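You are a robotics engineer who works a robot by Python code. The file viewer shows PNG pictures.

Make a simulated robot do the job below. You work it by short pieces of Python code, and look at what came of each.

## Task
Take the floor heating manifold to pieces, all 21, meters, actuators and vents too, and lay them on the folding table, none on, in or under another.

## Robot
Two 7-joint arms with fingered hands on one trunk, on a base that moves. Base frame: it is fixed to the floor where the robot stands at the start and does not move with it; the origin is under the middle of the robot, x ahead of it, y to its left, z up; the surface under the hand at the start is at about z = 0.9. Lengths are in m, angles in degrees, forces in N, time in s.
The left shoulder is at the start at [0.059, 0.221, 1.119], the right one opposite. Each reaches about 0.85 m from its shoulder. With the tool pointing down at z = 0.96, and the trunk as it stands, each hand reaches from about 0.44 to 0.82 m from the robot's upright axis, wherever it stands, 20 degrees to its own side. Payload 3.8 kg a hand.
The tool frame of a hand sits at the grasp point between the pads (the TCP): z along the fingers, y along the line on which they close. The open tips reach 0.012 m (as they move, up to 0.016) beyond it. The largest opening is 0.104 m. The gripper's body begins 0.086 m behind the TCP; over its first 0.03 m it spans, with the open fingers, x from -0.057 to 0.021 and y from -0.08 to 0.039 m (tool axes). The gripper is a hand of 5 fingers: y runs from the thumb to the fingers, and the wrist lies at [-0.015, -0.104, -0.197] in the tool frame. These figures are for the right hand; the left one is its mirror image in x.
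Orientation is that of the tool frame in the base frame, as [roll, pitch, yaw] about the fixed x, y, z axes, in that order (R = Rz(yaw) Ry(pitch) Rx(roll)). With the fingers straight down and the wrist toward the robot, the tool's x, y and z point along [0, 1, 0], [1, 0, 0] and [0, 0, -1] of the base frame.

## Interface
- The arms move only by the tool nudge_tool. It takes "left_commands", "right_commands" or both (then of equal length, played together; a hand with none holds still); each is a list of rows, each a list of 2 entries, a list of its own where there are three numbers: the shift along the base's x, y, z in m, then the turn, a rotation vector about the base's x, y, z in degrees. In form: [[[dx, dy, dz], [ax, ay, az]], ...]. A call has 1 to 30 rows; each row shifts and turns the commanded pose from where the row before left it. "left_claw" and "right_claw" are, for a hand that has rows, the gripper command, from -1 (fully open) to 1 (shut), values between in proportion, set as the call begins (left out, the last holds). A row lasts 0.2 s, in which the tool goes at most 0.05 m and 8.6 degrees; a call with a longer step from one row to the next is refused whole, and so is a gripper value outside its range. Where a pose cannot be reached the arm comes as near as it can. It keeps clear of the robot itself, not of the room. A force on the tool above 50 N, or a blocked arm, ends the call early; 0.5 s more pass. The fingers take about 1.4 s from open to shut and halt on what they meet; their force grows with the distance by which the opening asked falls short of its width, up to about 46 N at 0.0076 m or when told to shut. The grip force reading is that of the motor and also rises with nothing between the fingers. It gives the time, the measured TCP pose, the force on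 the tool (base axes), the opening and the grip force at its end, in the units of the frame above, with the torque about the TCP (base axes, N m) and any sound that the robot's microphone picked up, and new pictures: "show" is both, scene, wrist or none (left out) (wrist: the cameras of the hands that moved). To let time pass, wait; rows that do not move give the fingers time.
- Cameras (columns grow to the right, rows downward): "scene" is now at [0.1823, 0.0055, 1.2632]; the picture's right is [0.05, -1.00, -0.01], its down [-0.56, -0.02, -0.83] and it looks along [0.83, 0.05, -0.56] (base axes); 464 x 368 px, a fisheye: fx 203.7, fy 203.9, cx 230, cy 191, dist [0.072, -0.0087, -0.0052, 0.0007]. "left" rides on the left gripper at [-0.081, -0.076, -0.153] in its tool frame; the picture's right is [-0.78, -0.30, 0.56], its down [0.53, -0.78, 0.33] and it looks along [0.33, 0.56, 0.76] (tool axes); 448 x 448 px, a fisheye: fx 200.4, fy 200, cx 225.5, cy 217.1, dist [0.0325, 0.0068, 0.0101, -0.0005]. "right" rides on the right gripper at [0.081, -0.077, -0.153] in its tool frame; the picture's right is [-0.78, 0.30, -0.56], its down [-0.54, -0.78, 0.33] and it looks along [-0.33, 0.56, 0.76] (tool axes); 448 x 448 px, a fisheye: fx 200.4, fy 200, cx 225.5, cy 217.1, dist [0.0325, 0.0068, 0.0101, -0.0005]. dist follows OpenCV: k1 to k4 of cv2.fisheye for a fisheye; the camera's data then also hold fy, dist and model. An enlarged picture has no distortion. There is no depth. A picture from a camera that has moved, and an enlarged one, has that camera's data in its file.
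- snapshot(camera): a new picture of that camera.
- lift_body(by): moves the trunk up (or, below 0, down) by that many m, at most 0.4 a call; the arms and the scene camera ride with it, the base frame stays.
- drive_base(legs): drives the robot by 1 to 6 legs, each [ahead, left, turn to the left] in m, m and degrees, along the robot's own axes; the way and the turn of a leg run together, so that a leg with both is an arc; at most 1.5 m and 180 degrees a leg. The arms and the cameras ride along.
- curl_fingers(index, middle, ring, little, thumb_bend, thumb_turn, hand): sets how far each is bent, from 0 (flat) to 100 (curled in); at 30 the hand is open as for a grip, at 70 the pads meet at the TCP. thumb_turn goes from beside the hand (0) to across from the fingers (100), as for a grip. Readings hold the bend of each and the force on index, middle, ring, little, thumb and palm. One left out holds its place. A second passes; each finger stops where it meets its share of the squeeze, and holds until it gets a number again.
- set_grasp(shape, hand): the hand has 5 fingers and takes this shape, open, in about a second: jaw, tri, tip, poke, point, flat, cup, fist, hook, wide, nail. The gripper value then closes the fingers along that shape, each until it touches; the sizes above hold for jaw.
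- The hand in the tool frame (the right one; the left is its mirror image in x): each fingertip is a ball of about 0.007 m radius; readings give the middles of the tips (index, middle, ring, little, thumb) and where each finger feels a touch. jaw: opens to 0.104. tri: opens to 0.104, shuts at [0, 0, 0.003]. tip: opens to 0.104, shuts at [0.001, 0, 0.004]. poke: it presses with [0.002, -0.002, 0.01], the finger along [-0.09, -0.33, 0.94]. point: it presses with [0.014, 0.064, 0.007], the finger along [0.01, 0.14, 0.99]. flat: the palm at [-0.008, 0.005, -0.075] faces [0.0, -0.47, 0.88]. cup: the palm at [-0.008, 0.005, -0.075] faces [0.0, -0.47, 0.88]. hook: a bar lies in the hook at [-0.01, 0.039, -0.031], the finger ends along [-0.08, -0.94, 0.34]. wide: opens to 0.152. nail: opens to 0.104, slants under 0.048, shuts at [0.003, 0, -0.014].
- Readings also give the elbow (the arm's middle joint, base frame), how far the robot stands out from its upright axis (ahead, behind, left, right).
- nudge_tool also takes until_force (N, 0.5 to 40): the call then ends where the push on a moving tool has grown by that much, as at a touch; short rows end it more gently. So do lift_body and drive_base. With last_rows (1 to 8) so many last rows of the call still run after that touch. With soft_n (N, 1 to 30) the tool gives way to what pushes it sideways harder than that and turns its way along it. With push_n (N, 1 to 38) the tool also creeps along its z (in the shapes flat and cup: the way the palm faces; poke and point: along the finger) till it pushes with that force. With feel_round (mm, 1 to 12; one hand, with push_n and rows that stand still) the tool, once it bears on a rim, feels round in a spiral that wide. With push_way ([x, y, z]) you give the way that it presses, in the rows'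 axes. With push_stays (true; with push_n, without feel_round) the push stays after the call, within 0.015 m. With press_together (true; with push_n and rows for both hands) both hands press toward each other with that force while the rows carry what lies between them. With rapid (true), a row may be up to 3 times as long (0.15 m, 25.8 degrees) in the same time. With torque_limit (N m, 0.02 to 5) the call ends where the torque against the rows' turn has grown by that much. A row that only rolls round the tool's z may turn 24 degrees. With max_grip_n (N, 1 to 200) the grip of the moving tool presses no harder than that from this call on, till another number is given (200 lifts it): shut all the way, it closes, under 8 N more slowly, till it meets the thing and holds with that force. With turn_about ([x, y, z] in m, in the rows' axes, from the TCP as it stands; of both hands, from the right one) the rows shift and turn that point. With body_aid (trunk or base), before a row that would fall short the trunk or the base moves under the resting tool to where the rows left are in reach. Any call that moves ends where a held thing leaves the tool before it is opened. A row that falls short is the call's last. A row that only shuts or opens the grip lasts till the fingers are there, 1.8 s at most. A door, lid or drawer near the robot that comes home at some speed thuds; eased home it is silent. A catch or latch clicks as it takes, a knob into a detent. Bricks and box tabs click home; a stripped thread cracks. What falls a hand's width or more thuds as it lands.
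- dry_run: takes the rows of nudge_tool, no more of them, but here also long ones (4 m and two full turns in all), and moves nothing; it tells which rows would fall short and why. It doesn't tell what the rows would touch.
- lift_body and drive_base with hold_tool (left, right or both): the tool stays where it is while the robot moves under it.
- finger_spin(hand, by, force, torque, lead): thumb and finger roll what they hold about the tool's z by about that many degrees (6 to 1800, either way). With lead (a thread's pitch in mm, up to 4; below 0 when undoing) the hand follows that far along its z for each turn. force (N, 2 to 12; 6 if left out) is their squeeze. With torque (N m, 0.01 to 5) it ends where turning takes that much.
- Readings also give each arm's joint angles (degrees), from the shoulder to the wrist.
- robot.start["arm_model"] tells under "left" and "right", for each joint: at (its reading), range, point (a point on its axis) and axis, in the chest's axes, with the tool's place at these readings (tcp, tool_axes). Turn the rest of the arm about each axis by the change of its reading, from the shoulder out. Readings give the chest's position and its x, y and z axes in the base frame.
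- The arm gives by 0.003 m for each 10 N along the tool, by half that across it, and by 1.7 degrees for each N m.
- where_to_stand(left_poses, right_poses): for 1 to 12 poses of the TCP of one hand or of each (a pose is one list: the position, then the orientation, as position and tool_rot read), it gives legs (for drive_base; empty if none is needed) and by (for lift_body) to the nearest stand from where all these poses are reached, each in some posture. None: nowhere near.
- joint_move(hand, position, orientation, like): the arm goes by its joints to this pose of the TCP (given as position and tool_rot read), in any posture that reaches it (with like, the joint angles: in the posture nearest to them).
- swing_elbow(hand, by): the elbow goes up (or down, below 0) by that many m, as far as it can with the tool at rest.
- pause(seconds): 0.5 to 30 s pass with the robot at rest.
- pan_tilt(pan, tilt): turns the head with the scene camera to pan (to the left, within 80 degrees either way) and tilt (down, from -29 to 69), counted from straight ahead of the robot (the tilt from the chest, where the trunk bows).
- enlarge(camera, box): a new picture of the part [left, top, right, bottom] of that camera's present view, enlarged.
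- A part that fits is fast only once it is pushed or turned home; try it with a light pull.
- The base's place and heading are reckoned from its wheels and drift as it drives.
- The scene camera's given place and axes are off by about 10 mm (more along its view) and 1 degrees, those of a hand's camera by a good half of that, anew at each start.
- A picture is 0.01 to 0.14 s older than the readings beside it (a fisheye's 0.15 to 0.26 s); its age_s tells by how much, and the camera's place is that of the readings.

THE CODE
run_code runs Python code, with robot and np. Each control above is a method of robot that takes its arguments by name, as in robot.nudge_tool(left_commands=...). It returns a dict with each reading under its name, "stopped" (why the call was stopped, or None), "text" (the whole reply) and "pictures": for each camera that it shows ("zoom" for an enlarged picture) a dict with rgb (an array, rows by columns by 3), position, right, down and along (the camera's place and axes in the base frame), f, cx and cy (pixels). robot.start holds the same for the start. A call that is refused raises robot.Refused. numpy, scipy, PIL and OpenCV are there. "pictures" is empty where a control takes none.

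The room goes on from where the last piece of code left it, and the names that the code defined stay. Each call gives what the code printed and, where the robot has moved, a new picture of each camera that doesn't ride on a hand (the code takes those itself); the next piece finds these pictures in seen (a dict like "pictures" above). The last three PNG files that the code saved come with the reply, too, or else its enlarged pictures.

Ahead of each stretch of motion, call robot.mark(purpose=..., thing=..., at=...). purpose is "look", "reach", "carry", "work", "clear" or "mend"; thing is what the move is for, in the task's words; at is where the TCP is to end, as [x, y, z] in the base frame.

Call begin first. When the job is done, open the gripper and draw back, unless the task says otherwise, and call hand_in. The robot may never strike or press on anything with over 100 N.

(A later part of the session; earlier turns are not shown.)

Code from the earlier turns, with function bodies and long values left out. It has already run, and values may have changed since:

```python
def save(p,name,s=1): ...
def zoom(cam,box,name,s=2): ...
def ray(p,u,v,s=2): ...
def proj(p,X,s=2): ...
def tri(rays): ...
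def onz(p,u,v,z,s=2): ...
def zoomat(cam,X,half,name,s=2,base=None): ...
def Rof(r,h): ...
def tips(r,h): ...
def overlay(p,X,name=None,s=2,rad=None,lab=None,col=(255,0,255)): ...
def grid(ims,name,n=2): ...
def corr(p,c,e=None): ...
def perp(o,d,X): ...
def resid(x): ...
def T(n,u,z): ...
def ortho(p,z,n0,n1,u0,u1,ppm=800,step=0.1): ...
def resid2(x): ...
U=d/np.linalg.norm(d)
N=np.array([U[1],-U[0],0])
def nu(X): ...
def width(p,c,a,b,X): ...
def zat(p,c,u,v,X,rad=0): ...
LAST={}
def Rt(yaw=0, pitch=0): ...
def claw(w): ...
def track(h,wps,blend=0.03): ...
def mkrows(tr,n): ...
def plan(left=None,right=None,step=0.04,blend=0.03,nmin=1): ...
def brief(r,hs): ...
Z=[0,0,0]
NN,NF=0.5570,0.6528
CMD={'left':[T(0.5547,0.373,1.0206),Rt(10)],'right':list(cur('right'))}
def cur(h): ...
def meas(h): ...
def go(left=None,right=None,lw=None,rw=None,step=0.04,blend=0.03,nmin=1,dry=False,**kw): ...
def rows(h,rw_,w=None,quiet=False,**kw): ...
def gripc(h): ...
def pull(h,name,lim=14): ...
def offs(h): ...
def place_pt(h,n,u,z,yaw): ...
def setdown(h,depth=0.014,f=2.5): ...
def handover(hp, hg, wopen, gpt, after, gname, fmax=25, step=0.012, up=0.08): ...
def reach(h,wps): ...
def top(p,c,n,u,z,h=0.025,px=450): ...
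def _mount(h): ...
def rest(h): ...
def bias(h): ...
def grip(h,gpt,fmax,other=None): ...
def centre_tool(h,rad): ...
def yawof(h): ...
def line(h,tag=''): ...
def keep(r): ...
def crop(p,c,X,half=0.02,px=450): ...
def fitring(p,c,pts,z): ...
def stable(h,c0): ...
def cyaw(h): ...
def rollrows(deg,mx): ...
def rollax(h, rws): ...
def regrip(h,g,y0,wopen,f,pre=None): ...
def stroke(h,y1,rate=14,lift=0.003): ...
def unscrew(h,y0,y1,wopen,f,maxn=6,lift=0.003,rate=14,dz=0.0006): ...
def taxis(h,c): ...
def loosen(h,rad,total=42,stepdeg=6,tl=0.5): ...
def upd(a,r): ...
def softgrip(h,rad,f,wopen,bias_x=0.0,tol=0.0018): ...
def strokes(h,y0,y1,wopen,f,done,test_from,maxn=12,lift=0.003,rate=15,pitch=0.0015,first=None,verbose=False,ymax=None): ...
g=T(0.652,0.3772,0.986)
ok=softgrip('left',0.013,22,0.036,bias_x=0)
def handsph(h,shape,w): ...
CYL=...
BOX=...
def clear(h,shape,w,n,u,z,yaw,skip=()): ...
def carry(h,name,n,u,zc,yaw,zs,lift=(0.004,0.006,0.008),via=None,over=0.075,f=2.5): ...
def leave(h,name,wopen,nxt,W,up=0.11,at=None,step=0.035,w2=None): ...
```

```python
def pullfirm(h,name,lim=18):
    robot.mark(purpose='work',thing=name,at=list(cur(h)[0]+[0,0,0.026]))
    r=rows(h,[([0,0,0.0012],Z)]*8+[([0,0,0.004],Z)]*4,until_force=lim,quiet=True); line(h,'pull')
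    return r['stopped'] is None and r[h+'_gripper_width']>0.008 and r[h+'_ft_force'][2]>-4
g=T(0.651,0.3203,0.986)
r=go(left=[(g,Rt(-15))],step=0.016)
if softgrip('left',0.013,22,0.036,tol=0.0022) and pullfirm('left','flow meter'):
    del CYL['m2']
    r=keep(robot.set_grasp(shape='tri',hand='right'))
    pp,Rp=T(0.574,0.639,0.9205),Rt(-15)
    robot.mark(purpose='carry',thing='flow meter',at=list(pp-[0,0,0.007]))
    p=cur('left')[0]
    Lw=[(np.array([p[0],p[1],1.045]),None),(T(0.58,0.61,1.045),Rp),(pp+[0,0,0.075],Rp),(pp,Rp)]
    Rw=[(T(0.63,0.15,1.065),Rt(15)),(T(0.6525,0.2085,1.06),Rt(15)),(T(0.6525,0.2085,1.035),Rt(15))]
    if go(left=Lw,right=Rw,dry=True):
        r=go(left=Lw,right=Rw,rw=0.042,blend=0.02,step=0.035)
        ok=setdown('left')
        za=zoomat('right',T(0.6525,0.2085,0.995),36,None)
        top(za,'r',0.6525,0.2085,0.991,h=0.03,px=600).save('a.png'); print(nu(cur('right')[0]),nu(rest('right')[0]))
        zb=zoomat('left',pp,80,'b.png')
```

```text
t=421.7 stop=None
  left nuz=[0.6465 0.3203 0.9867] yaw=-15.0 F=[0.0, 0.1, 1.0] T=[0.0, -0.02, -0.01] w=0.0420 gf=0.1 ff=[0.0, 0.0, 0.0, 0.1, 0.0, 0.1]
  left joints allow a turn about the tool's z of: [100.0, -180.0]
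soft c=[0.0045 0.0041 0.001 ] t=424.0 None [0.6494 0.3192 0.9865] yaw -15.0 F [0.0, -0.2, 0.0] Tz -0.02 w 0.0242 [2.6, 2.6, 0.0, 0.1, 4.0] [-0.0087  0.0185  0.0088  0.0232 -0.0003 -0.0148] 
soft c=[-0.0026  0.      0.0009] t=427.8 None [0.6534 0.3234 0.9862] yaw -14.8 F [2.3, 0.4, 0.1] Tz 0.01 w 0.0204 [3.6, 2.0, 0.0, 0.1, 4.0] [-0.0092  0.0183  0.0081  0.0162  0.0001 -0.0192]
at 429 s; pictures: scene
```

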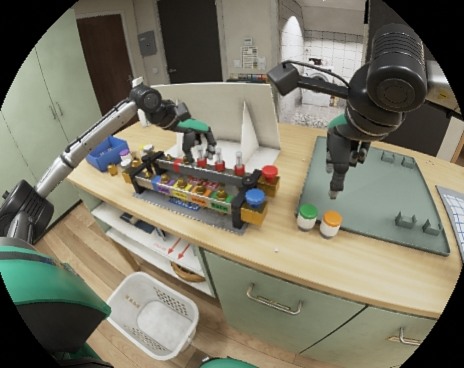

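```python
def softgrip(h,rad,f,wopen,bias_x=0.0,tol=0.003):
    for k in range(2):
        r=rows(h,[(Z,Z)]*4,w=0,max_grip_n=8,quiet=True); c=centre_tool(h,rad); line(h,'soft c=%s'%c)
        if abs(c[0]-bias_x)<tol and abs(c[1])<0.006: break
        if k==1: return False
        d=meas(h)[1]@np.array([(c[0]-bias_x)*0.7,c[1]*0.5,0]); d[2]=0
        r=rows(h,[(Z,Z),(d,Z),(Z,Z)],w=wopen,quiet=True)
    r=rows(h,[(Z,Z)]*2,w=0,max_grip_n=f,quiet=True); c=centre_tool(h,rad); line(h,'firm c=%s'%c)
    return abs(c[0])<0.005
print(nu(cur('left')[0]),nu(rest('left')[0]))
if softgrip('left',0.013,19,0.036) and pullfirm('left','flow meter'):
    del CYL['m2']
    r=keep(robot.set_grasp(shape='tri',hand='right'))
    pp,Rp=T(0.574,0.639,0.9205),Rt(-15)
    robot.mark(purpose='carry',thing='flow meter',at=list(pp-[0,0,0.007]))
    p=cur('left')[0]
    Lw=[(np.array([p[0],p[1],1.045]),None),(T(0.58,0.61,1.045),Rp),(pp+[0,0,0.075],Rp),(pp,Rp)]
    Rw=[(T(0.63,0.15,1.065),Rt(15)),(T(0.6525,0.2085,1.06),Rt(15)),(T(0.6525,0.2085,1.035),Rt(15))]
    if go(left=Lw,right=Rw,dry=True):
        r=go(left=Lw,right=Rw,rw=0.042,blend=0.02,step=0.035)
        ok=setdown('left')
        za=zoomat('right',T(0.6525,0.2085,0.995),36,None)
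        top(za,'r',0.6525,0.2085,0.991,h=0.03,px=600).save('a.png'); print(nu(cur('right')[0]),nu(rest('right')[0]))
        zb=zoomat('left',pp,80,'b.png')
```

```text
[0.6543 0.3214 0.986 ] [0.6536 0.3215 0.9865]
soft c=[0.0011 0.0001 0.0004] t=431.3 None [0.6531 0.3217 0.9876] yaw -15.0 F [0.6, -0.1, 0.6] Tz 0.01 w 0.0213 [2.6, 2.2, 0.0, 0.1, 4.5] [-0.0079  0.0167  0.0086  0.0174 -0.0002 -0.0187] 
firm c=[-0.     -0.0001 -0.0001] t=432.1 None [0.6532 0.322  0.9874] yaw -14.8 F [0.6, 0.4, 0.2] Tz -0.01 w 0.0201 [6.7, 5.7, 0.0, 0.0, 12.4] [-0.0087  0.0162  0.0081  0.0165 -0.0001 -0.0185] 
pull t=435.0 None [0.6556 0.321  1.0138] yaw -15.0 F [0.5, 0.1, -0.5] Tz 0.04 w 0.0195 [9.7, 8.9, 0.0, 0.0, 17.8] [-0.0082  0.0162  0.0092  0.0163 -0.0007 -0.0173] pop
['every row is in reach']
t=439.3 stop=None
  left nuz=[0.5725 0.6363 0.9217] yaw=-15.0 F=[-0.2, 1.3, 0.3] T=[0.02, -0.02, 0.01] w=0.0180 gf=13.4 ff=[7.3, 6.2, 0.1, 0.0, 11.7, 0.0]
  right nuz=[0.6529 0.2036 1.0343] yaw=14.6 F=[-0.7, 0.0, 0.0] T=[-0.01, 0.03, -0.02] w=0.0419 gf=0.0 ff=[0.0, 0.0, 0.0, 0.1, 0.0, 0.0]
  left_touch: [[-0.0063, 0.0121, 0.0039], [0.0053, 0.0126, 0.0037], -, -, [0.0002, -0.0125, 0.0036]] | left joints allow a turn about the tool's z of: [20.0, -160.0] | right joints allow a turn about the tool's z of: [0.0, -40.0]
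  down left [0.574  0.6372 0.9154] touch [0.2, -0.5, 1.0] [0.5723 0.6329 0.9118]
[0.6525 0.2085 1.035 ] [0.6529 0.2035 1.0342]
at 441 s; pictures: scene, a.png, b.png
```

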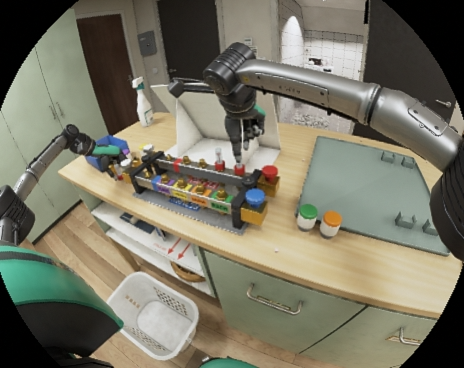

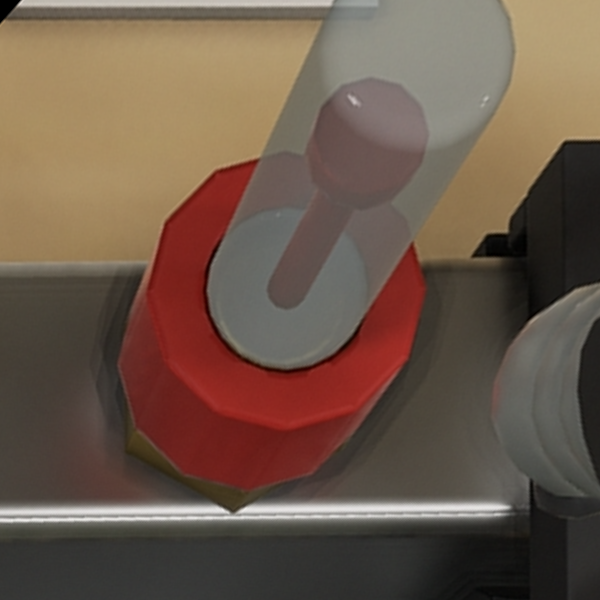

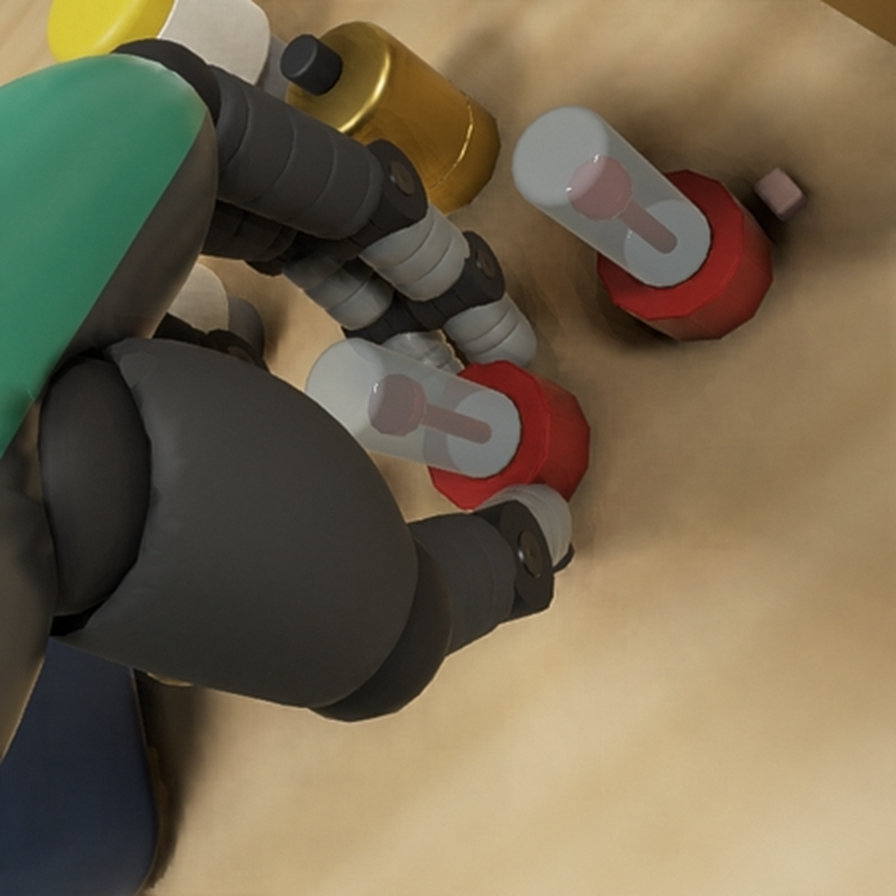

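```python
CYL['m2p']=(0.574,0.637,.0075,.957); CYL['m2c']=(0.574,0.637,.0135,.918)
print(clear('right','tri',0.042,0.6535,0.21,0.986,25,skip=('m4',)), LAST['right_joint angles'])
g=T(0.6535,0.211,0.986)
print(reach('right',[(g+[0,0,0.045],Rt(25)),(g,Rt(25))]))
robot.mark(purpose='reach',thing='flow meter',at=list(g))
pl=cur('left')[0]
r=go(left=[(pl,None)],right=[(g+[0,0,0.035],Rt(25))],lw=0.04,nmin=3)
r=go(left=[(pl+[0,0,0.11],None),(T(0.57,0.6,1.05),Rt(-5))],right=[(g,Rt(25))],step=0.025)
print(nu(cur('right')[0]),nu(rest('right')[0]))
za=zoomat('right',g,50,'a.png')
```

```text
[('knobR', 4), ('blockF', 4), ('clampR', 13)] [116.5, -19.5, -91.1, 51.2, -105.2, 74.4, -121.0]
ok
t=442.2 stop=None
  left nuz=[0.5743 0.6379 0.9151] yaw=-15.0 F=[-0.3, 0.1, -0.2] T=[0.02, 0.01, 0.0] w=0.0378 gf=0.2 ff=[0.0, 0.1, 0.0, 0.0, 0.1, 0.0]
  right nuz=[0.6527 0.2068 1.0203] yaw=24.3 F=[-0.9, -0.4, -0.8] T=[-0.03, -0.04, -0.02] w=0.0419 gf=0.1 ff=[0.0, 0.1, 0.1, 0.0, 0.0, 0.0]
  left joints allow a turn about the tool's z of: [20.0, -160.0] | right joints allow a turn about the tool's z of: [10.0, -30.0]
t=444.9 stop=None
  left nuz=[0.5708 0.5994 1.0508] yaw=-5.2 F=[0.6, -0.8, 0.8] T=[0.02, 0.0, -0.01] w=0.0395 gf=0.0 ff=[0.1, 0.0, 0.0, 0.0, 0.0, 0.1]
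  right nuz=[0.6543 0.2055 0.9842] yaw=24.3 F=[0.0, -1.2, 0.1] T=[-0.01, -0.03, 0.0] w=0.0419 gf=0.1 ff=[0.0, 0.0, 0.0, 0.1, 0.0, 0.0]
  left joints allow a turn about the tool's z of: [40.0, -100.0] | right joints allow a turn about the tool's z of: [20.0, -30.0]
  !! cmd-meas right [-0.0008  0.0055  0.0018]
[0.6535 0.211  0.986 ] [0.654  0.2059 0.9861]
at 445 s; pictures: scene, a.png
```

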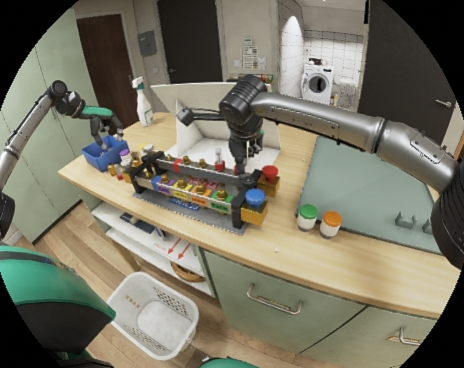

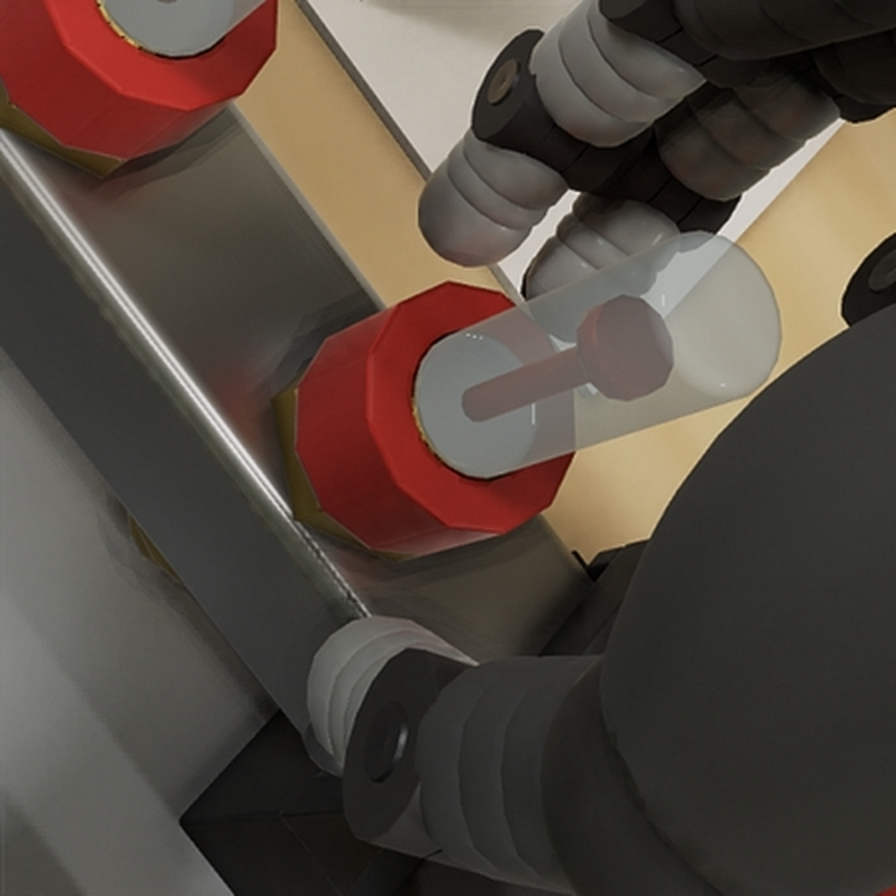

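```python
X=onz(corr(za,'r'),476,405,0.991); print(nu(X))
CMD['right'][0]=rest('right')[0]
d=X-rest('right')[0]; d[2]=0
r=rows('right',[(d*0.5,Z)]*2,quiet=True); line('right')
ok=softgrip('right',0.013,19,0.036) and pullfirm('right','flow meter')
print(ok)
for k in('thN','thF'):
    for y_ in(0,15,30): print(k,y_,clear('left','tri',0.052,*CYL[k][:2],0.997,y_,skip=(k,)))
for n_,u_,y_ in[(0.51,0.72,20),(0.51,0.72,35),(0.51,0.67,10),(0.51,0.67,30),(0.51,0.67,-10),(0.51,0.76,30)]: print(n_,u_,y_,clear('left','tri',0.048,n_,u_,0.925,y_))
print(clear('right','tri',0.04,0.603,-0.082,0.9135,0),clear('right','tri',0.04,0.595,-0.085,0.9135,-30),clear('right','tri',0.036,0.585,-0.085,0.9135,0))
```

```text
[0.6537 0.2107 0.991 ]
 t=445.7 None [0.6532 0.2101 0.9852] yaw 24.3 F [0.2, 0.0, 0.3] Tz -0.01 w 0.0419 [0.0, 0.0, 0.0, 0.0, 0.0] [ 0.009   0.0283 -0.0089  0.0291  0.0002 -0.0283] 
soft c=[-0.0024  0.0003  0.0009] t=447.8 None [0.6537 0.2104 0.985 ] yaw 24.3 F [1.1, 0.2, 0.1] Tz -0.01 w 0.0228 [3.4, 2.0, 0.0, 0.0, 3.6] [ 0.0086  0.0163 -0.0095  0.0184  0.0003 -0.0189] 
firm c=[-0.0011  0.0007 -0.0008] t=448.7 None [0.6533 0.2104 0.9851] yaw 24.3 F [-0.4, 1.5, 0.4] Tz 0.05 w 0.0197 [8.0, 7.1, 0.0, 0.1, 13.3] [ 0.0088  0.0154 -0.0093  0.0164  0.     -0.0169] 
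pull t=451.5 None [0.6542 0.2112 1.0107] yaw 24.3 F [-0.7, 0.1, -0.6] Tz 0.02 w 0.018 [8.7, 8.7, 0.0, 0.0, 16.7] [ 0.0104  0.0144 -0.0093  0.0164  0.0003 -0.0173] pop
True
thN 0 [('knobL', 9), ('clampL', 14), ('blockN', 18)]
thN 15 [('clampL', 15), ('blockN', 16), ('knobL', 16)]
thN 30 [('clampL', 9), ('blockN', 15), ('knobL', 25)]
thF 0 [('knobL', 13), ('clampL', 14), ('blockF', 17)]
thF 15 [('knobL', 5), ('clampL', 14), ('blockF', 16)]
thF 30 [('knobL', 0), ('clampL', 8), ('blockF', 14)]
0.51 0.72 20 [('bluebox', 11), ('ventF', 22), ('ventFc', 29)]
0.51 0.72 35 [('bluebox', 10), ('ventF', 30), ('ventFc', 38)]
0.51 0.67 10 [('ventF', 15), ('ventFc', 21), ('m2p', 22)]
0.51 0.67 30 [('ventF', 15), ('ventFc', 21), ('m2c', 32)]
0.51 0.67 -10 [('m2p', 15), ('ventF', 18), ('m2c', 19)]
0.51 0.76 30 [('bluebox', 6), ('ventF', 60), ('ventFc', 69)]
[('tray', -8), ('orange', 24), ('green', 71)] [('tray', -7), ('orange', 21), ('green', 62)] [('tray', 4), ('orange', 18), ('green', 69)]
at 452 s; pictures: scene
```

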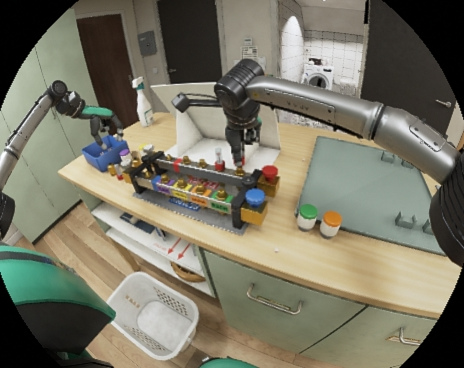

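```python
del CYL['m4']
pp,Rp=T(0.600,-0.30,0.9195),Rt(-85)
print(clear('right','tri',0.04,0.600,-0.30,0.9125,-85))
robot.mark(purpose='carry',thing='flow meter',at=list(pp-[0,0,0.007]))
p=cur('right')[0]
Rw=[(np.array([p[0],p[1],1.045]),None),(T(0.62,0.0,1.045),Rt(-10)),(T(0.60,-0.27,1.02),Rp),(pp+[0,0,0.06],Rp),(pp,Rp)]
Lw=[(T(0.556,0.531,1.05),Rt(10)),(T(0.556,0.531,1.03),Rt(10))]
if go(left=Lw,right=Rw,dry=True):
    r=go(left=Lw,right=Rw,lw=0.054,blend=0.02,step=0.035)
    zb=zoomat('right',pp,70,'b.png')
    za=zoomat('left',T(0.556,0.531,1.0),40,None); top(za,'l',0.556,0.531,1.0,h=0.03,px=600).save('a.png'); print(nu(cur('left')[0]),nu(rest('left')[0]))
```

```text
[('tray', 3), ('orange', 178), ('green', 229)]
['every row is in reach']
t=456.6 stop=None
  left nuz=[0.5561 0.5317 1.0299] yaw=9.8 F=[-0.7, 0.3, -0.5] T=[0.0, 0.0, -0.01] w=0.0531 gf=0.0 ff=[0.0, 0.1, 0.0, 0.0, 0.0, 0.0]
  right nuz=[ 0.6002 -0.2997  0.9198] yaw=-85.6 F=[-0.6, 0.3, -0.7] T=[-0.01, -0.04, 0.02] w=0.0173 gf=18.8 ff=[9.5, 8.3, 0.0, 0.1, 16.5, 0.1]
  right_touch: [[0.0066, 0.0115, 0.0046], [-0.0076, 0.0131, 0.0041], -, -, [0.0006, -0.0132, 0.0035]] | left joints allow a turn about the tool's z of: [80.0, -170.0] | right joints allow a turn about the tool's z of: [230.0, -110.0]
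[0.556 0.531 1.03 ] [0.5546 0.5331 1.0287]
at 457 s; pictures: scene, b.png, a.png
```

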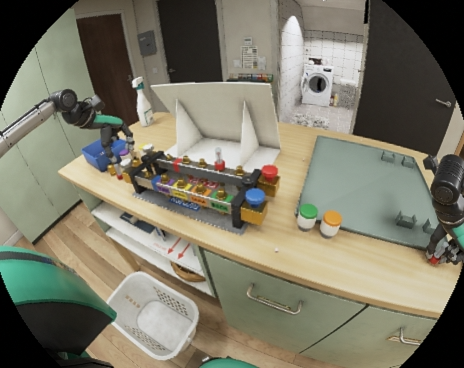

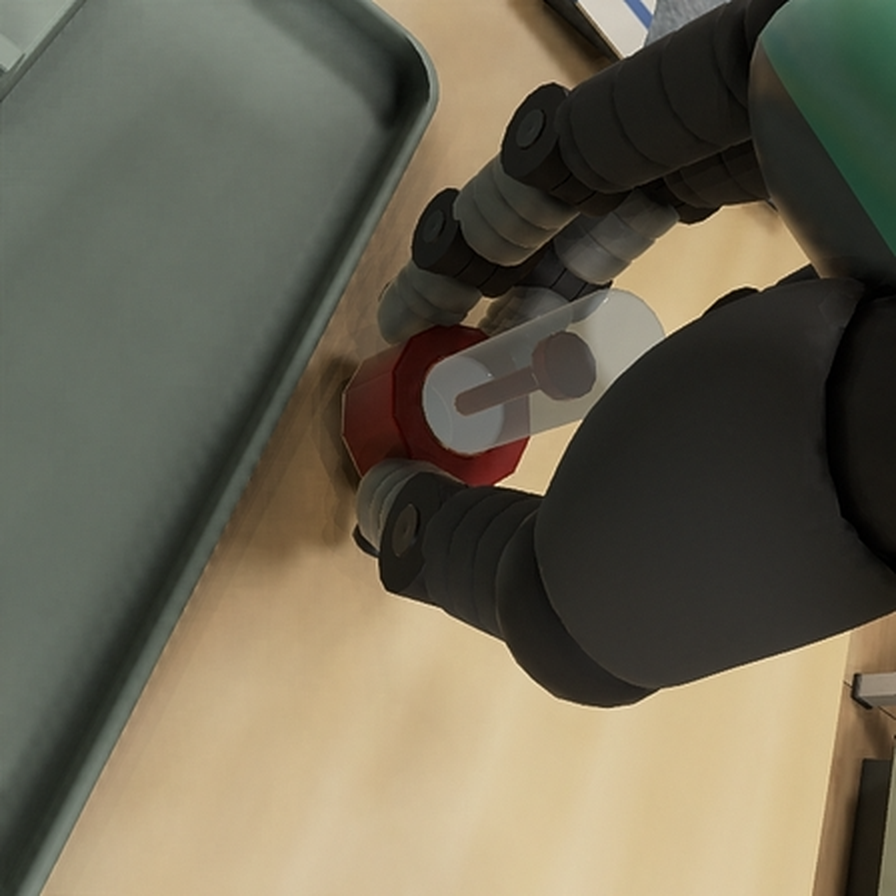

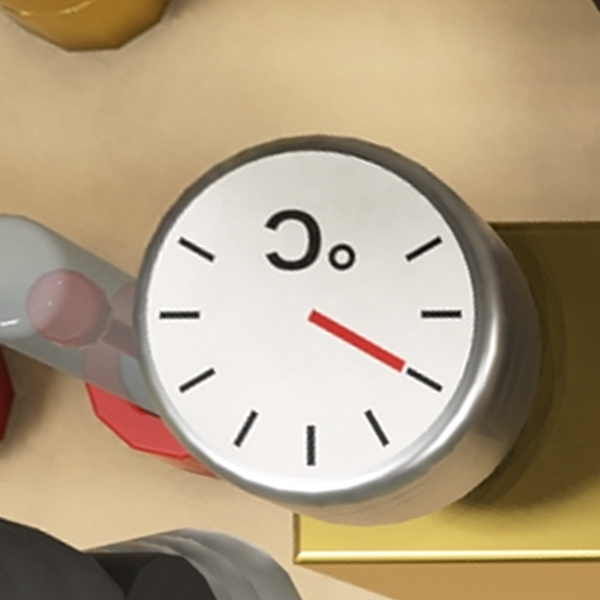

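```python
if setdown('right'):
    CYL['m4p']=(0.600,-0.30,.0075,.957); CYL['m4c']=(0.600,-0.30,.0135,.918)
    g=T(0.556,0.5313,0.997)
    robot.mark(purpose='reach',thing='thermometer',at=list(g))
    pr=cur('right')[0]
    r=go(right=[(pr,None)],left=[(g,None)],rw=0.04,step=0.012,nmin=3)
    r=go(right=[(pr+[0,0,0.10],None),(T(0.565,0.0,1.05),Rt(10))],left=[(g,None)],lw=0,rw=0.04,max_grip_n=9,step=0.04); c=centre_tool('left',0.018); line('left','c=%s'%c)
    if abs(c[0])<0.004:
        r=rows('left',[(Z,Z)]*2,w=0,max_grip_n=20,quiet=True); line('left')
        ok=pullfirm('left','thermometer',16); print(ok)
    zb=zoomat('scene',g,22,'b.png')
```

```text
down right [ 0.6003 -0.3004  0.9137] touch [0.2, -0.9, 0.8] [ 0.6058 -0.2988  0.9098]
t=459.3 stop=None
  left nuz=[0.5541 0.5326 0.996 ] yaw=9.8 F=[0.1, 0.3, -0.1] T=[-0.02, 0.0, 0.0] w=0.0531 gf=0.1 ff=[0.2, 0.0, 0.0, 0.1, 0.0, 0.1]
  right nuz=[ 0.6001 -0.3004  0.9133] yaw=-85.5 F=[-0.8, 0.7, -0.2] T=[0.01, -0.02, -0.01] w=0.0373 gf=0.0 ff=[0.0, 0.1, 0.2, 0.0, 0.0, 0.0]
  left joints allow a turn about the tool's z of: [90.0, -80.0] | right joints allow a turn about the tool's z of: [230.0, -110.0]
t=463.2 stop=None
  left nuz=[0.5552 0.5326 0.9959] yaw=10.0 F=[1.4, -0.6, 0.4] T=[0.02, 0.0, 0.03] w=0.0288 gf=9.1 ff=[6.6, 4.1, 0.0, 0.0, 8.5, 0.0]
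  right nuz=[0.5655 0.0005 1.0478] yaw=9.4 F=[-0.1, -1.1, 0.7] T=[0.01, 0.03, 0.0] w=0.0401 gf=0.1 ff=[0.0, 0.0, 0.0, 0.0, 0.1, 0.1]
  left_touch: [[-0.0086, 0.0178, 0.0048], [0.0057, 0.0166, 0.0035], -, -, [-0.0011, -0.0173, 0.0026]] | left joints allow a turn about the tool's z of: [90.0, -80.0] | right joints allow a turn about the tool's z of: [130.0, -50.0]
c=[-0.0013 -0.0005 -0.0002] t=463.2 None [0.5552 0.5326 0.9959] yaw 10.0 F [1.4, -0.6, 0.4] Tz 0.03 w 0.0288 [6.6, 4.1, 0.0, 0.0, 8.5] [-0.01    0.0212  0.0079  0.021  -0.0011 -0.0238] 
 t=463.9 None [0.5548 0.5322 0.996 ] yaw 9.8 F [0.0, -0.1, -0.7] Tz -0.03 w 0.0265 [12.0, 7.6, 0.0, 0.0, 19.3] [-0.0091  0.0217  0.0099  0.0196 -0.0002 -0.0224] 
pull t=466.7 None [0.5549 0.5335 1.0226] yaw 9.8 F [0.9, -0.8, -0.8] Tz 0.0 w 0.0262 [9.7, 7.1, 0.0, 0.0, 14.7] [-0.0093  0.0224  0.0093  0.0197 -0.0002 -0.0224] pop
True
at 467 s; pictures: scene, b.png
```

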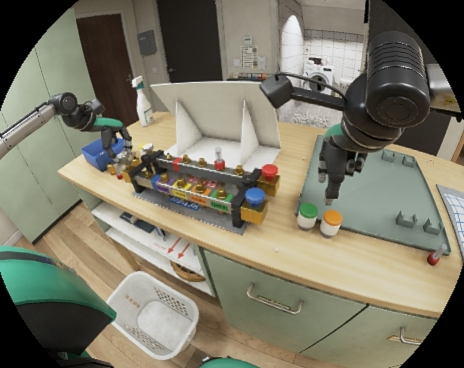

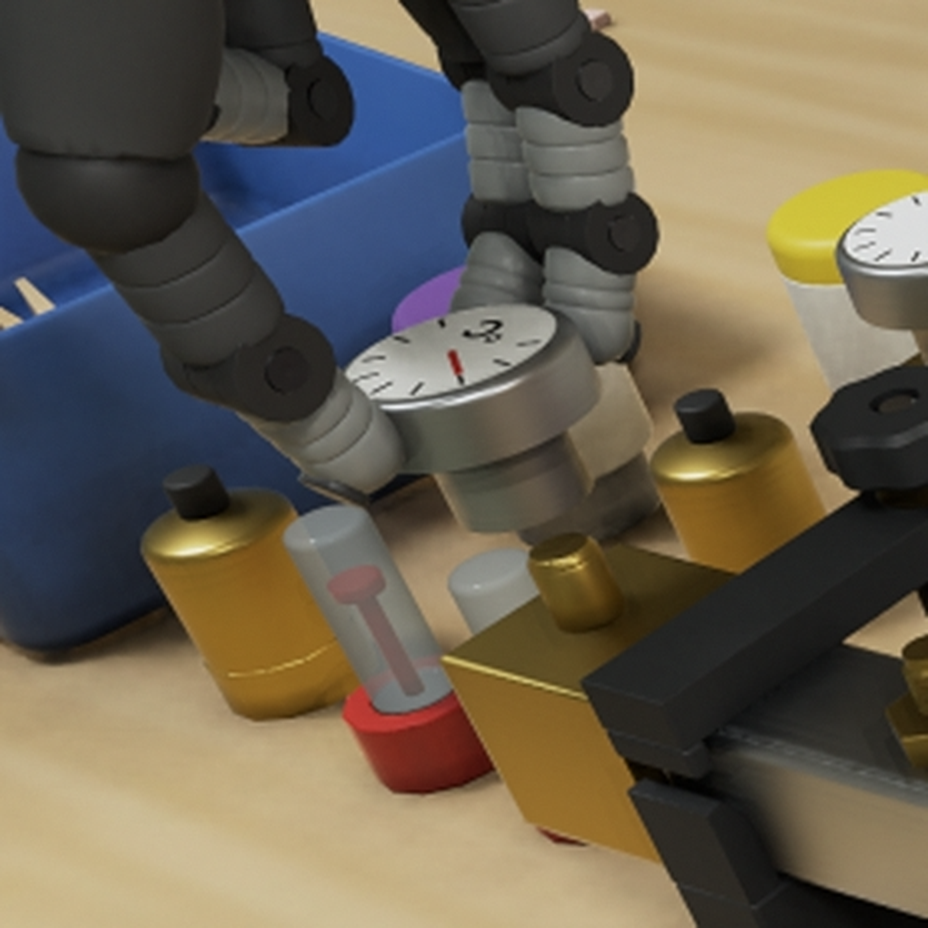

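```python
del CYL['thN']
pp,Rp=T(0.513,0.725,0.9315),Rt(25)
print(clear('left','tri',0.05,0.513,0.725,0.9245,25),clear('right','tri',0.054,0.557,0.131,0.9965,-10,skip=('blue',)))
robot.mark(purpose='carry',thing='thermometer',at=list(pp-[0,0,0.007]))
p=cur('left')[0]
Lw=[(p+[0,0,0.01],None),(T(0.515,0.70,1.02),Rp),(pp+[0,0,0.06],Rp),(pp,Rp)]
Rw=[(T(0.557,0.131,1.05),Rt(-10)),(T(0.557,0.131,1.03),Rt(-10))]
if go(left=Lw,right=Rw,dry=True):
    r=go(left=Lw,right=Rw,rw=0.055,blend=0.015,step=0.03)
    za=zoomat('right',T(0.557,0.131,1.0),40,None); top(za,'r',0.557,0.131,0.998,h=0.03,px=600).save('a.png'); print(nu(cur('right')[0]),nu(rest('right')[0]))
    ok=setdown('left')
    zb=zoomat('scene',pp,22,'b.png')
```

```text
[('bluebox', 5), ('ventF', 26), ('ventFc', 34)] [('knobR', 13), ('clampR', 16), ('blockN', 17)]
['every row is in reach']
t=469.3 stop=None
  left nuz=[0.5115 0.7266 0.9311] yaw=24.8 F=[0.6, -0.2, -0.1] T=[0.0, 0.03, 0.01] w=0.0279 gf=13.8 ff=[10.1, 7.8, 0.1, 0.1, 14.6, 0.1]
  right nuz=[0.5569 0.1318 1.0281] yaw=-10.3 F=[0.0, 1.3, 0.5] T=[0.01, 0.03, 0.01] w=0.0541 gf=0.0 ff=[0.0, 0.1, 0.0, 0.1, 0.1, 0.1]
  left_touch: [[-0.0069, 0.0176, 0.0054], [0.0066, 0.0154, 0.0037], -, -, [0.0002, -0.0184, 0.0033]] | left joints allow a turn about the tool's z of: [30.0, -110.0] | right joints allow a turn about the tool's z of: [40.0, -80.0]
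[0.557 0.131 1.03 ] [0.5577 0.1311 1.0292]
  down left [0.511  0.728  0.9271] touch [0.5, 0.9, 0.8] [0.5127 0.7236 0.9238]
at 471 s; pictures: scene, a.png, b.png
```

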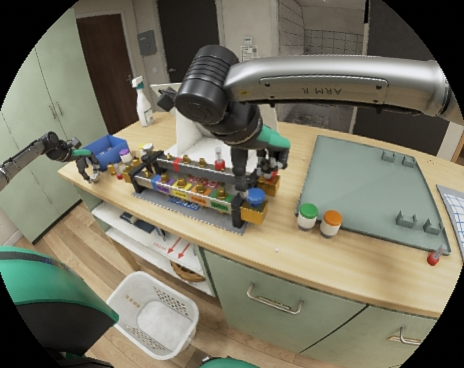

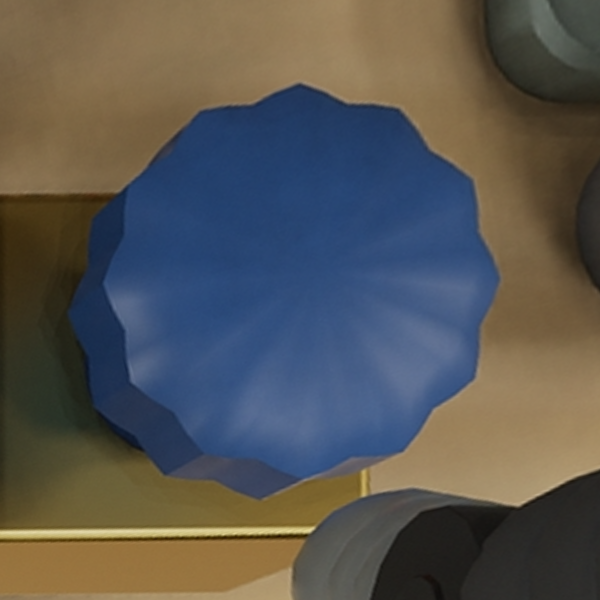

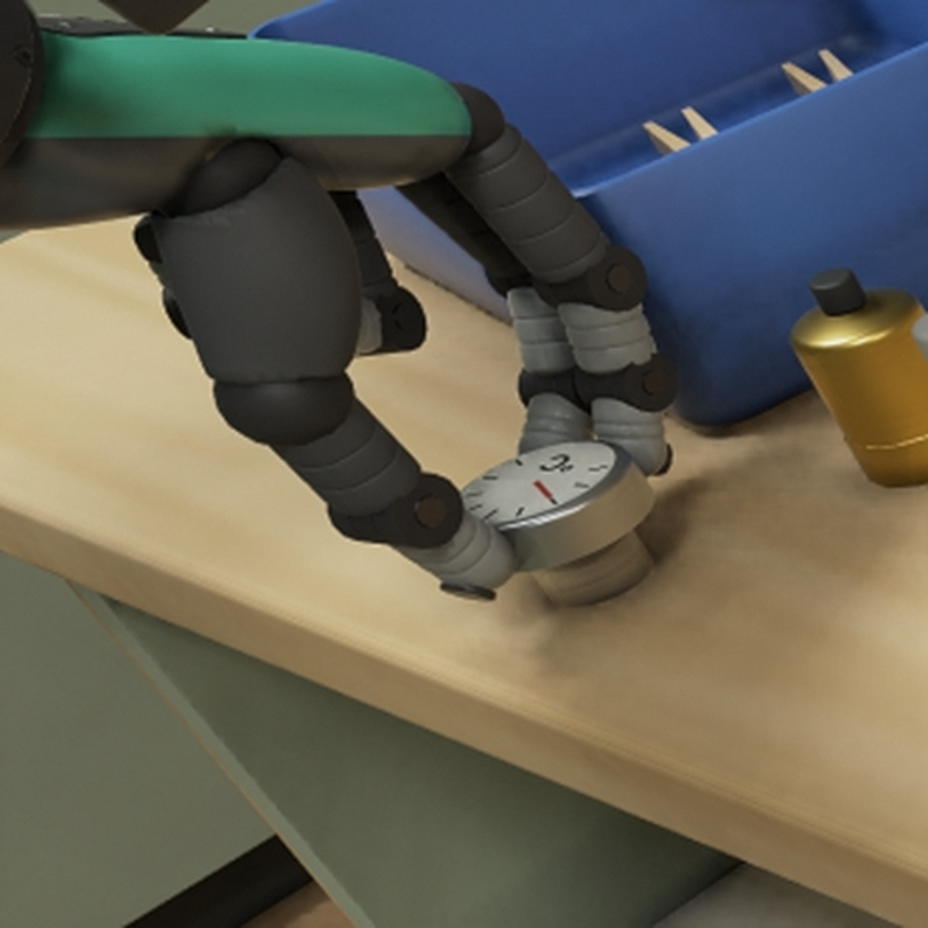

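```python
CYL['thNp']=(0.512,0.728,.0185,.929)
g=T(0.5585,0.131,0.9965)
robot.mark(purpose='reach',thing='blue handwheel',at=list(g))
pl=cur('left')[0]
r=go(left=[(pl,None)],right=[(g,None)],lw=0.05,step=0.012,nmin=4)
r=go(left=[(pl+[0,0,0.10],None),(T(0.652,0.5315,1.045),Rt(0)),(T(0.652,0.5315,1.03),Rt(0))],right=[(g,None)],rw=0,lw=0.054,max_grip_n=9,step=0.035,blend=0.015); c=centre_tool('right',0.019); line('right','c=%s'%c)
za=zoomat('left',T(0.652,0.5315,1.0),40,None); top(za,'l',0.652,0.5315,1.0,h=0.03,px=600).save('a.png'); print(nu(cur('left')[0]),nu(rest('left')[0]))
if abs(c[0])<0.004:
    r=rows('right',[(Z,Z)]*2,w=0,max_grip_n=20,quiet=True); line('right')
    ok=pullfirm('right','blue handwheel',16); print(ok)
zb=zoomat('scene',g,26,'b.png'); zc=zoomat('scene',T(0.54,0.68,0.92),22,'c.png')
```

```text
t=472.1 stop=None
  left nuz=[0.5124 0.7264 0.925 ] yaw=24.8 F=[-0.9, 0.0, -0.1] T=[0.0, 0.01, 0.01] w=0.0488 gf=0.0 ff=[0.1, 0.4, 0.0, 0.0, 0.0, 0.1]
  right nuz=[0.5599 0.1296 0.9946] yaw=-10.3 F=[-0.3, 0.1, 0.1] T=[0.01, 0.01, 0.01] w=0.0541 gf=0.0 ff=[0.1, 0.1, 0.1, 0.1, 0.0, 0.0]
  left_touch: [-, [0.0043, 0.0627, -0.0356], -, -, -] | left joints allow a turn about the tool's z of: [30.0, -110.0] | right joints allow a turn about the tool's z of: [40.0, -80.0]
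t=474.8 stop=None
  left nuz=[0.6532 0.5311 1.0285] yaw=-0.1 F=[-0.6, 0.1, 0.0] T=[0.03, 0.0, -0.01] w=0.0541 gf=0.1 ff=[0.1, 0.0, 0.1, 0.0, 0.1, 0.1]
  right nuz=[0.5598 0.1293 0.9947] yaw=-10.3 F=[1.9, -0.8, -0.5] T=[0.01, -0.01, -0.01] w=0.0320 gf=8.4 ff=[5.1, 4.0, 0.0, 0.0, 6.8, 0.1]
  right_touch: [[0.0065, 0.018, 0.0042], [-0.0071, 0.0182, 0.0037], -, -, [0.0001, -0.0171, 0.0028]] | left joints allow a turn about the tool's z of: [50.0, -130.0] | right joints allow a turn about the tool's z of: [40.0, -80.0]
c=[ 0.001   0.0002 -0.0004] t=474.8 None [0.5598 0.1293 0.9947] yaw -10.3 F [1.9, -0.8, -0.5] Tz -0.01 w 0.032 [5.1, 4.0, 0.0, 0.0, 6.8] [ 0.0092  0.0228 -0.0083  0.0224 -0.0003 -0.0239] 
[0.652  0.5315 1.03  ] [0.6508 0.5321 1.0275]
 t=475.7 None [0.5599 0.1293 0.9949] yaw -10.2 F [1.6, -0.7, -0.6] Tz -0.05 w 0.0289 [9.4, 7.3, 0.0, 0.0, 14.7] [ 0.009   0.0223 -0.0088  0.0215  0.0004 -0.0227] 
pull t=478.4 None [0.5596 0.1316 1.0209] yaw -10.1 F [0.2, -0.3, 0.1] Tz -0.01 w 0.0288 [7.5, 5.5, 0.1, 0.0, 13.3] [ 0.0085  0.0207 -0.0091  0.0206 -0.0009 -0.0241] pop
True
at 478 s; pictures: scene, a.png, b.png, c.png
```

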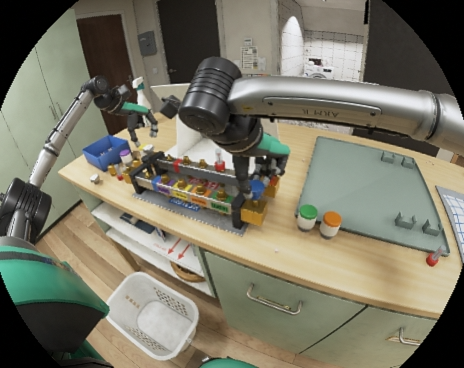

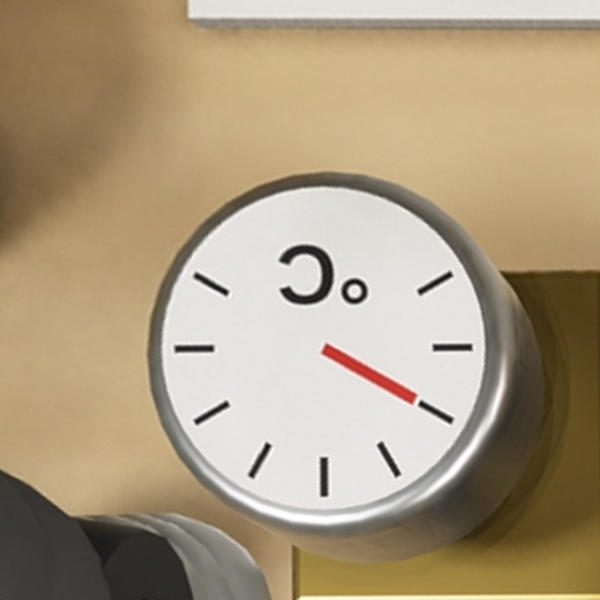

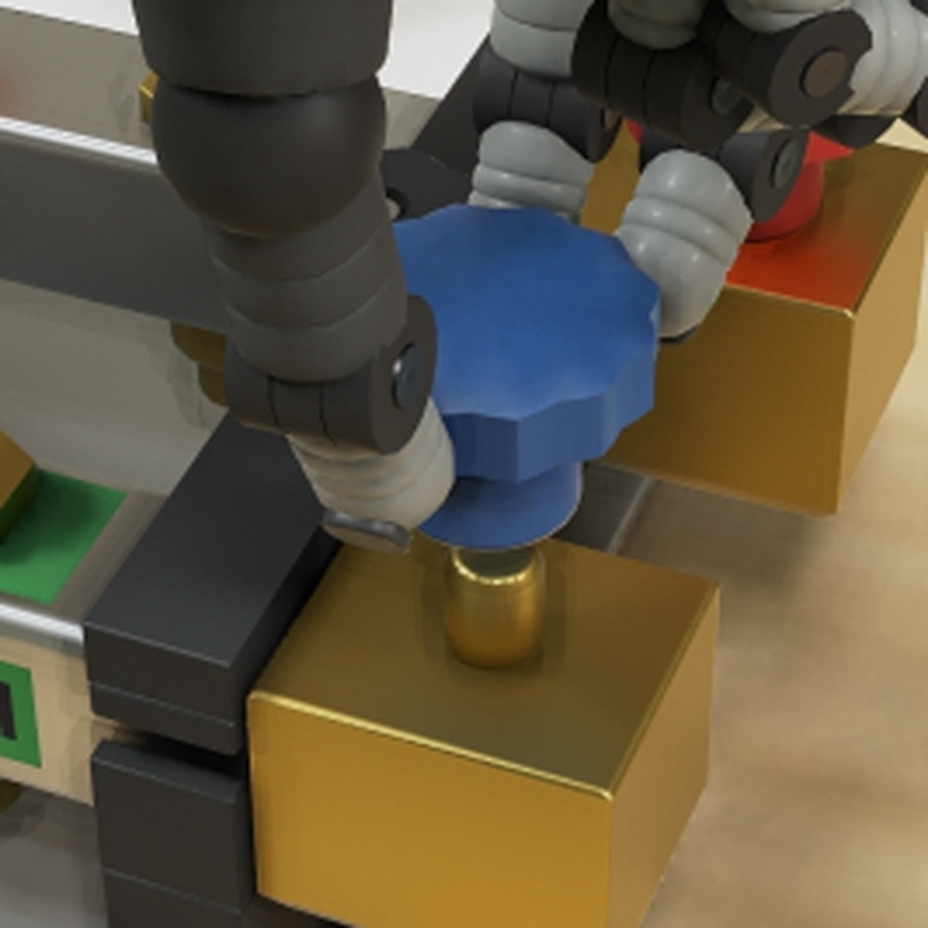

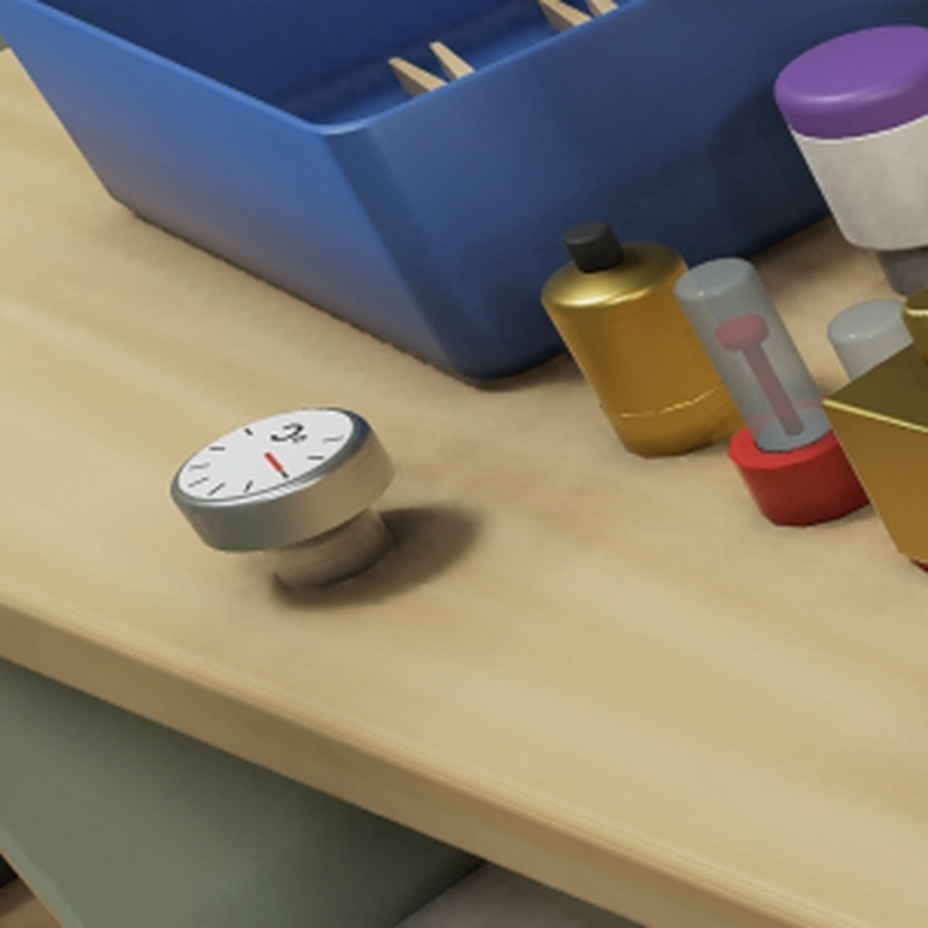

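```python
def handsph(h,shape,w):
    S=[]
    def chain(pts):
        for (a,ra),(b,rb) in zip(pts[:-1],pts[1:]):
            for t in np.linspace(0,1,5): S.append([*(np.array(a)*(1-t)+np.array(b)*t),ra*(1-t)+rb*t])
    xs={'tri':[-.0085,.0085],'tip':[0.],'jaw':[-.006,.011,.028,.043]}[shape]
    for x in xs: chain([((x,w/2+.007,.0035),.0075),((x,w/2+.017,-.012),.009),((x,w/2+.028,-.036),.010),((x,.025,-.078),.012)])
    chain([((0,-w/2-.007,.003),.008),((0,-w/2-.021,-.014),.0115),((0,-w/2-.036,-.045),.012),((0,-.05,-.08),.021),((0,-.06,-.11),.022)])
    cur_={'tri':[(.027,-.042),(.043,-.049)],'tip':[(.011,-.037),(.027,-.042),(.043,-.049)],'jaw':[]}[shape]
    for x,z in cur_: chain([((x,.025,-.078),.011),((x,.031,z),.009),((x,.005,z),.009),((x-.003,-.007,z-.02),.008)])
    S=np.array(S)
    if h=='right': S[:,0]*=-1
    return S
del CYL['blue']
BOX['mat']=(0.525,0.97,-1.2,-0.412,0.909)
for y_ in(-30,-45,-60): print(y_,clear('right','tri',0.05,0.595,-0.382,0.9235,y_))
pp,Rp=T(0.595,-0.382,0.931),Rt(-45)
robot.mark(purpose='carry',thing='blue handwheel',at=list(pp-[0,0,0.007]))
p=cur('right')[0]; g=T(0.650,0.531,0.997)
Rw=[(p+[0,0,0.015],None),(T(0.585,-0.35,1.02),Rp),(pp+[0,0,0.06],Rp),(pp,Rp)]
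if go(left=[(g,None)],right=Rw,dry=True):
    r=go(left=[(g,None)],right=Rw,blend=0.015,step=0.038)
    zb=zoomat('right',pp,80,'b.png')
```

```text
-30 [('mat', 5), ('tray', 10), ('m4c', 51)]
-45 [('mat', 4), ('tray', 17), ('m4c', 41)]
-60 [('mat', 4), ('tray', 24), ('m4p', 28)]
['every row is in reach']
t=482.1 stop=None
  left nuz=[0.6495 0.5314 0.996 ] yaw=0.0 F=[-0.2, -0.9, 0.5] T=[-0.02, 0.0, -0.04] w=0.0541 gf=0.1 ff=[0.0, 0.0, 0.1, 0.1, 0.1, 0.0]
  right nuz=[ 0.5966 -0.3852  0.9293] yaw=-45.1 F=[-0.8, -0.2, 0.2] T=[-0.01, 0.02, 0.0] w=0.0281 gf=14.0 ff=[8.1, 6.6, 0.0, 0.0, 13.0, 0.0]
  right_touch: [[0.0065, 0.0177, 0.0045], [-0.0065, 0.0171, 0.0035], -, -, [-0.0007, -0.0189, 0.002]] | left joints allow a turn about the tool's z of: [50.0, -100.0] | right joints allow a turn about the tool's z of: [280.0, -60.0]
at 482 s; pictures: scene, b.png
```

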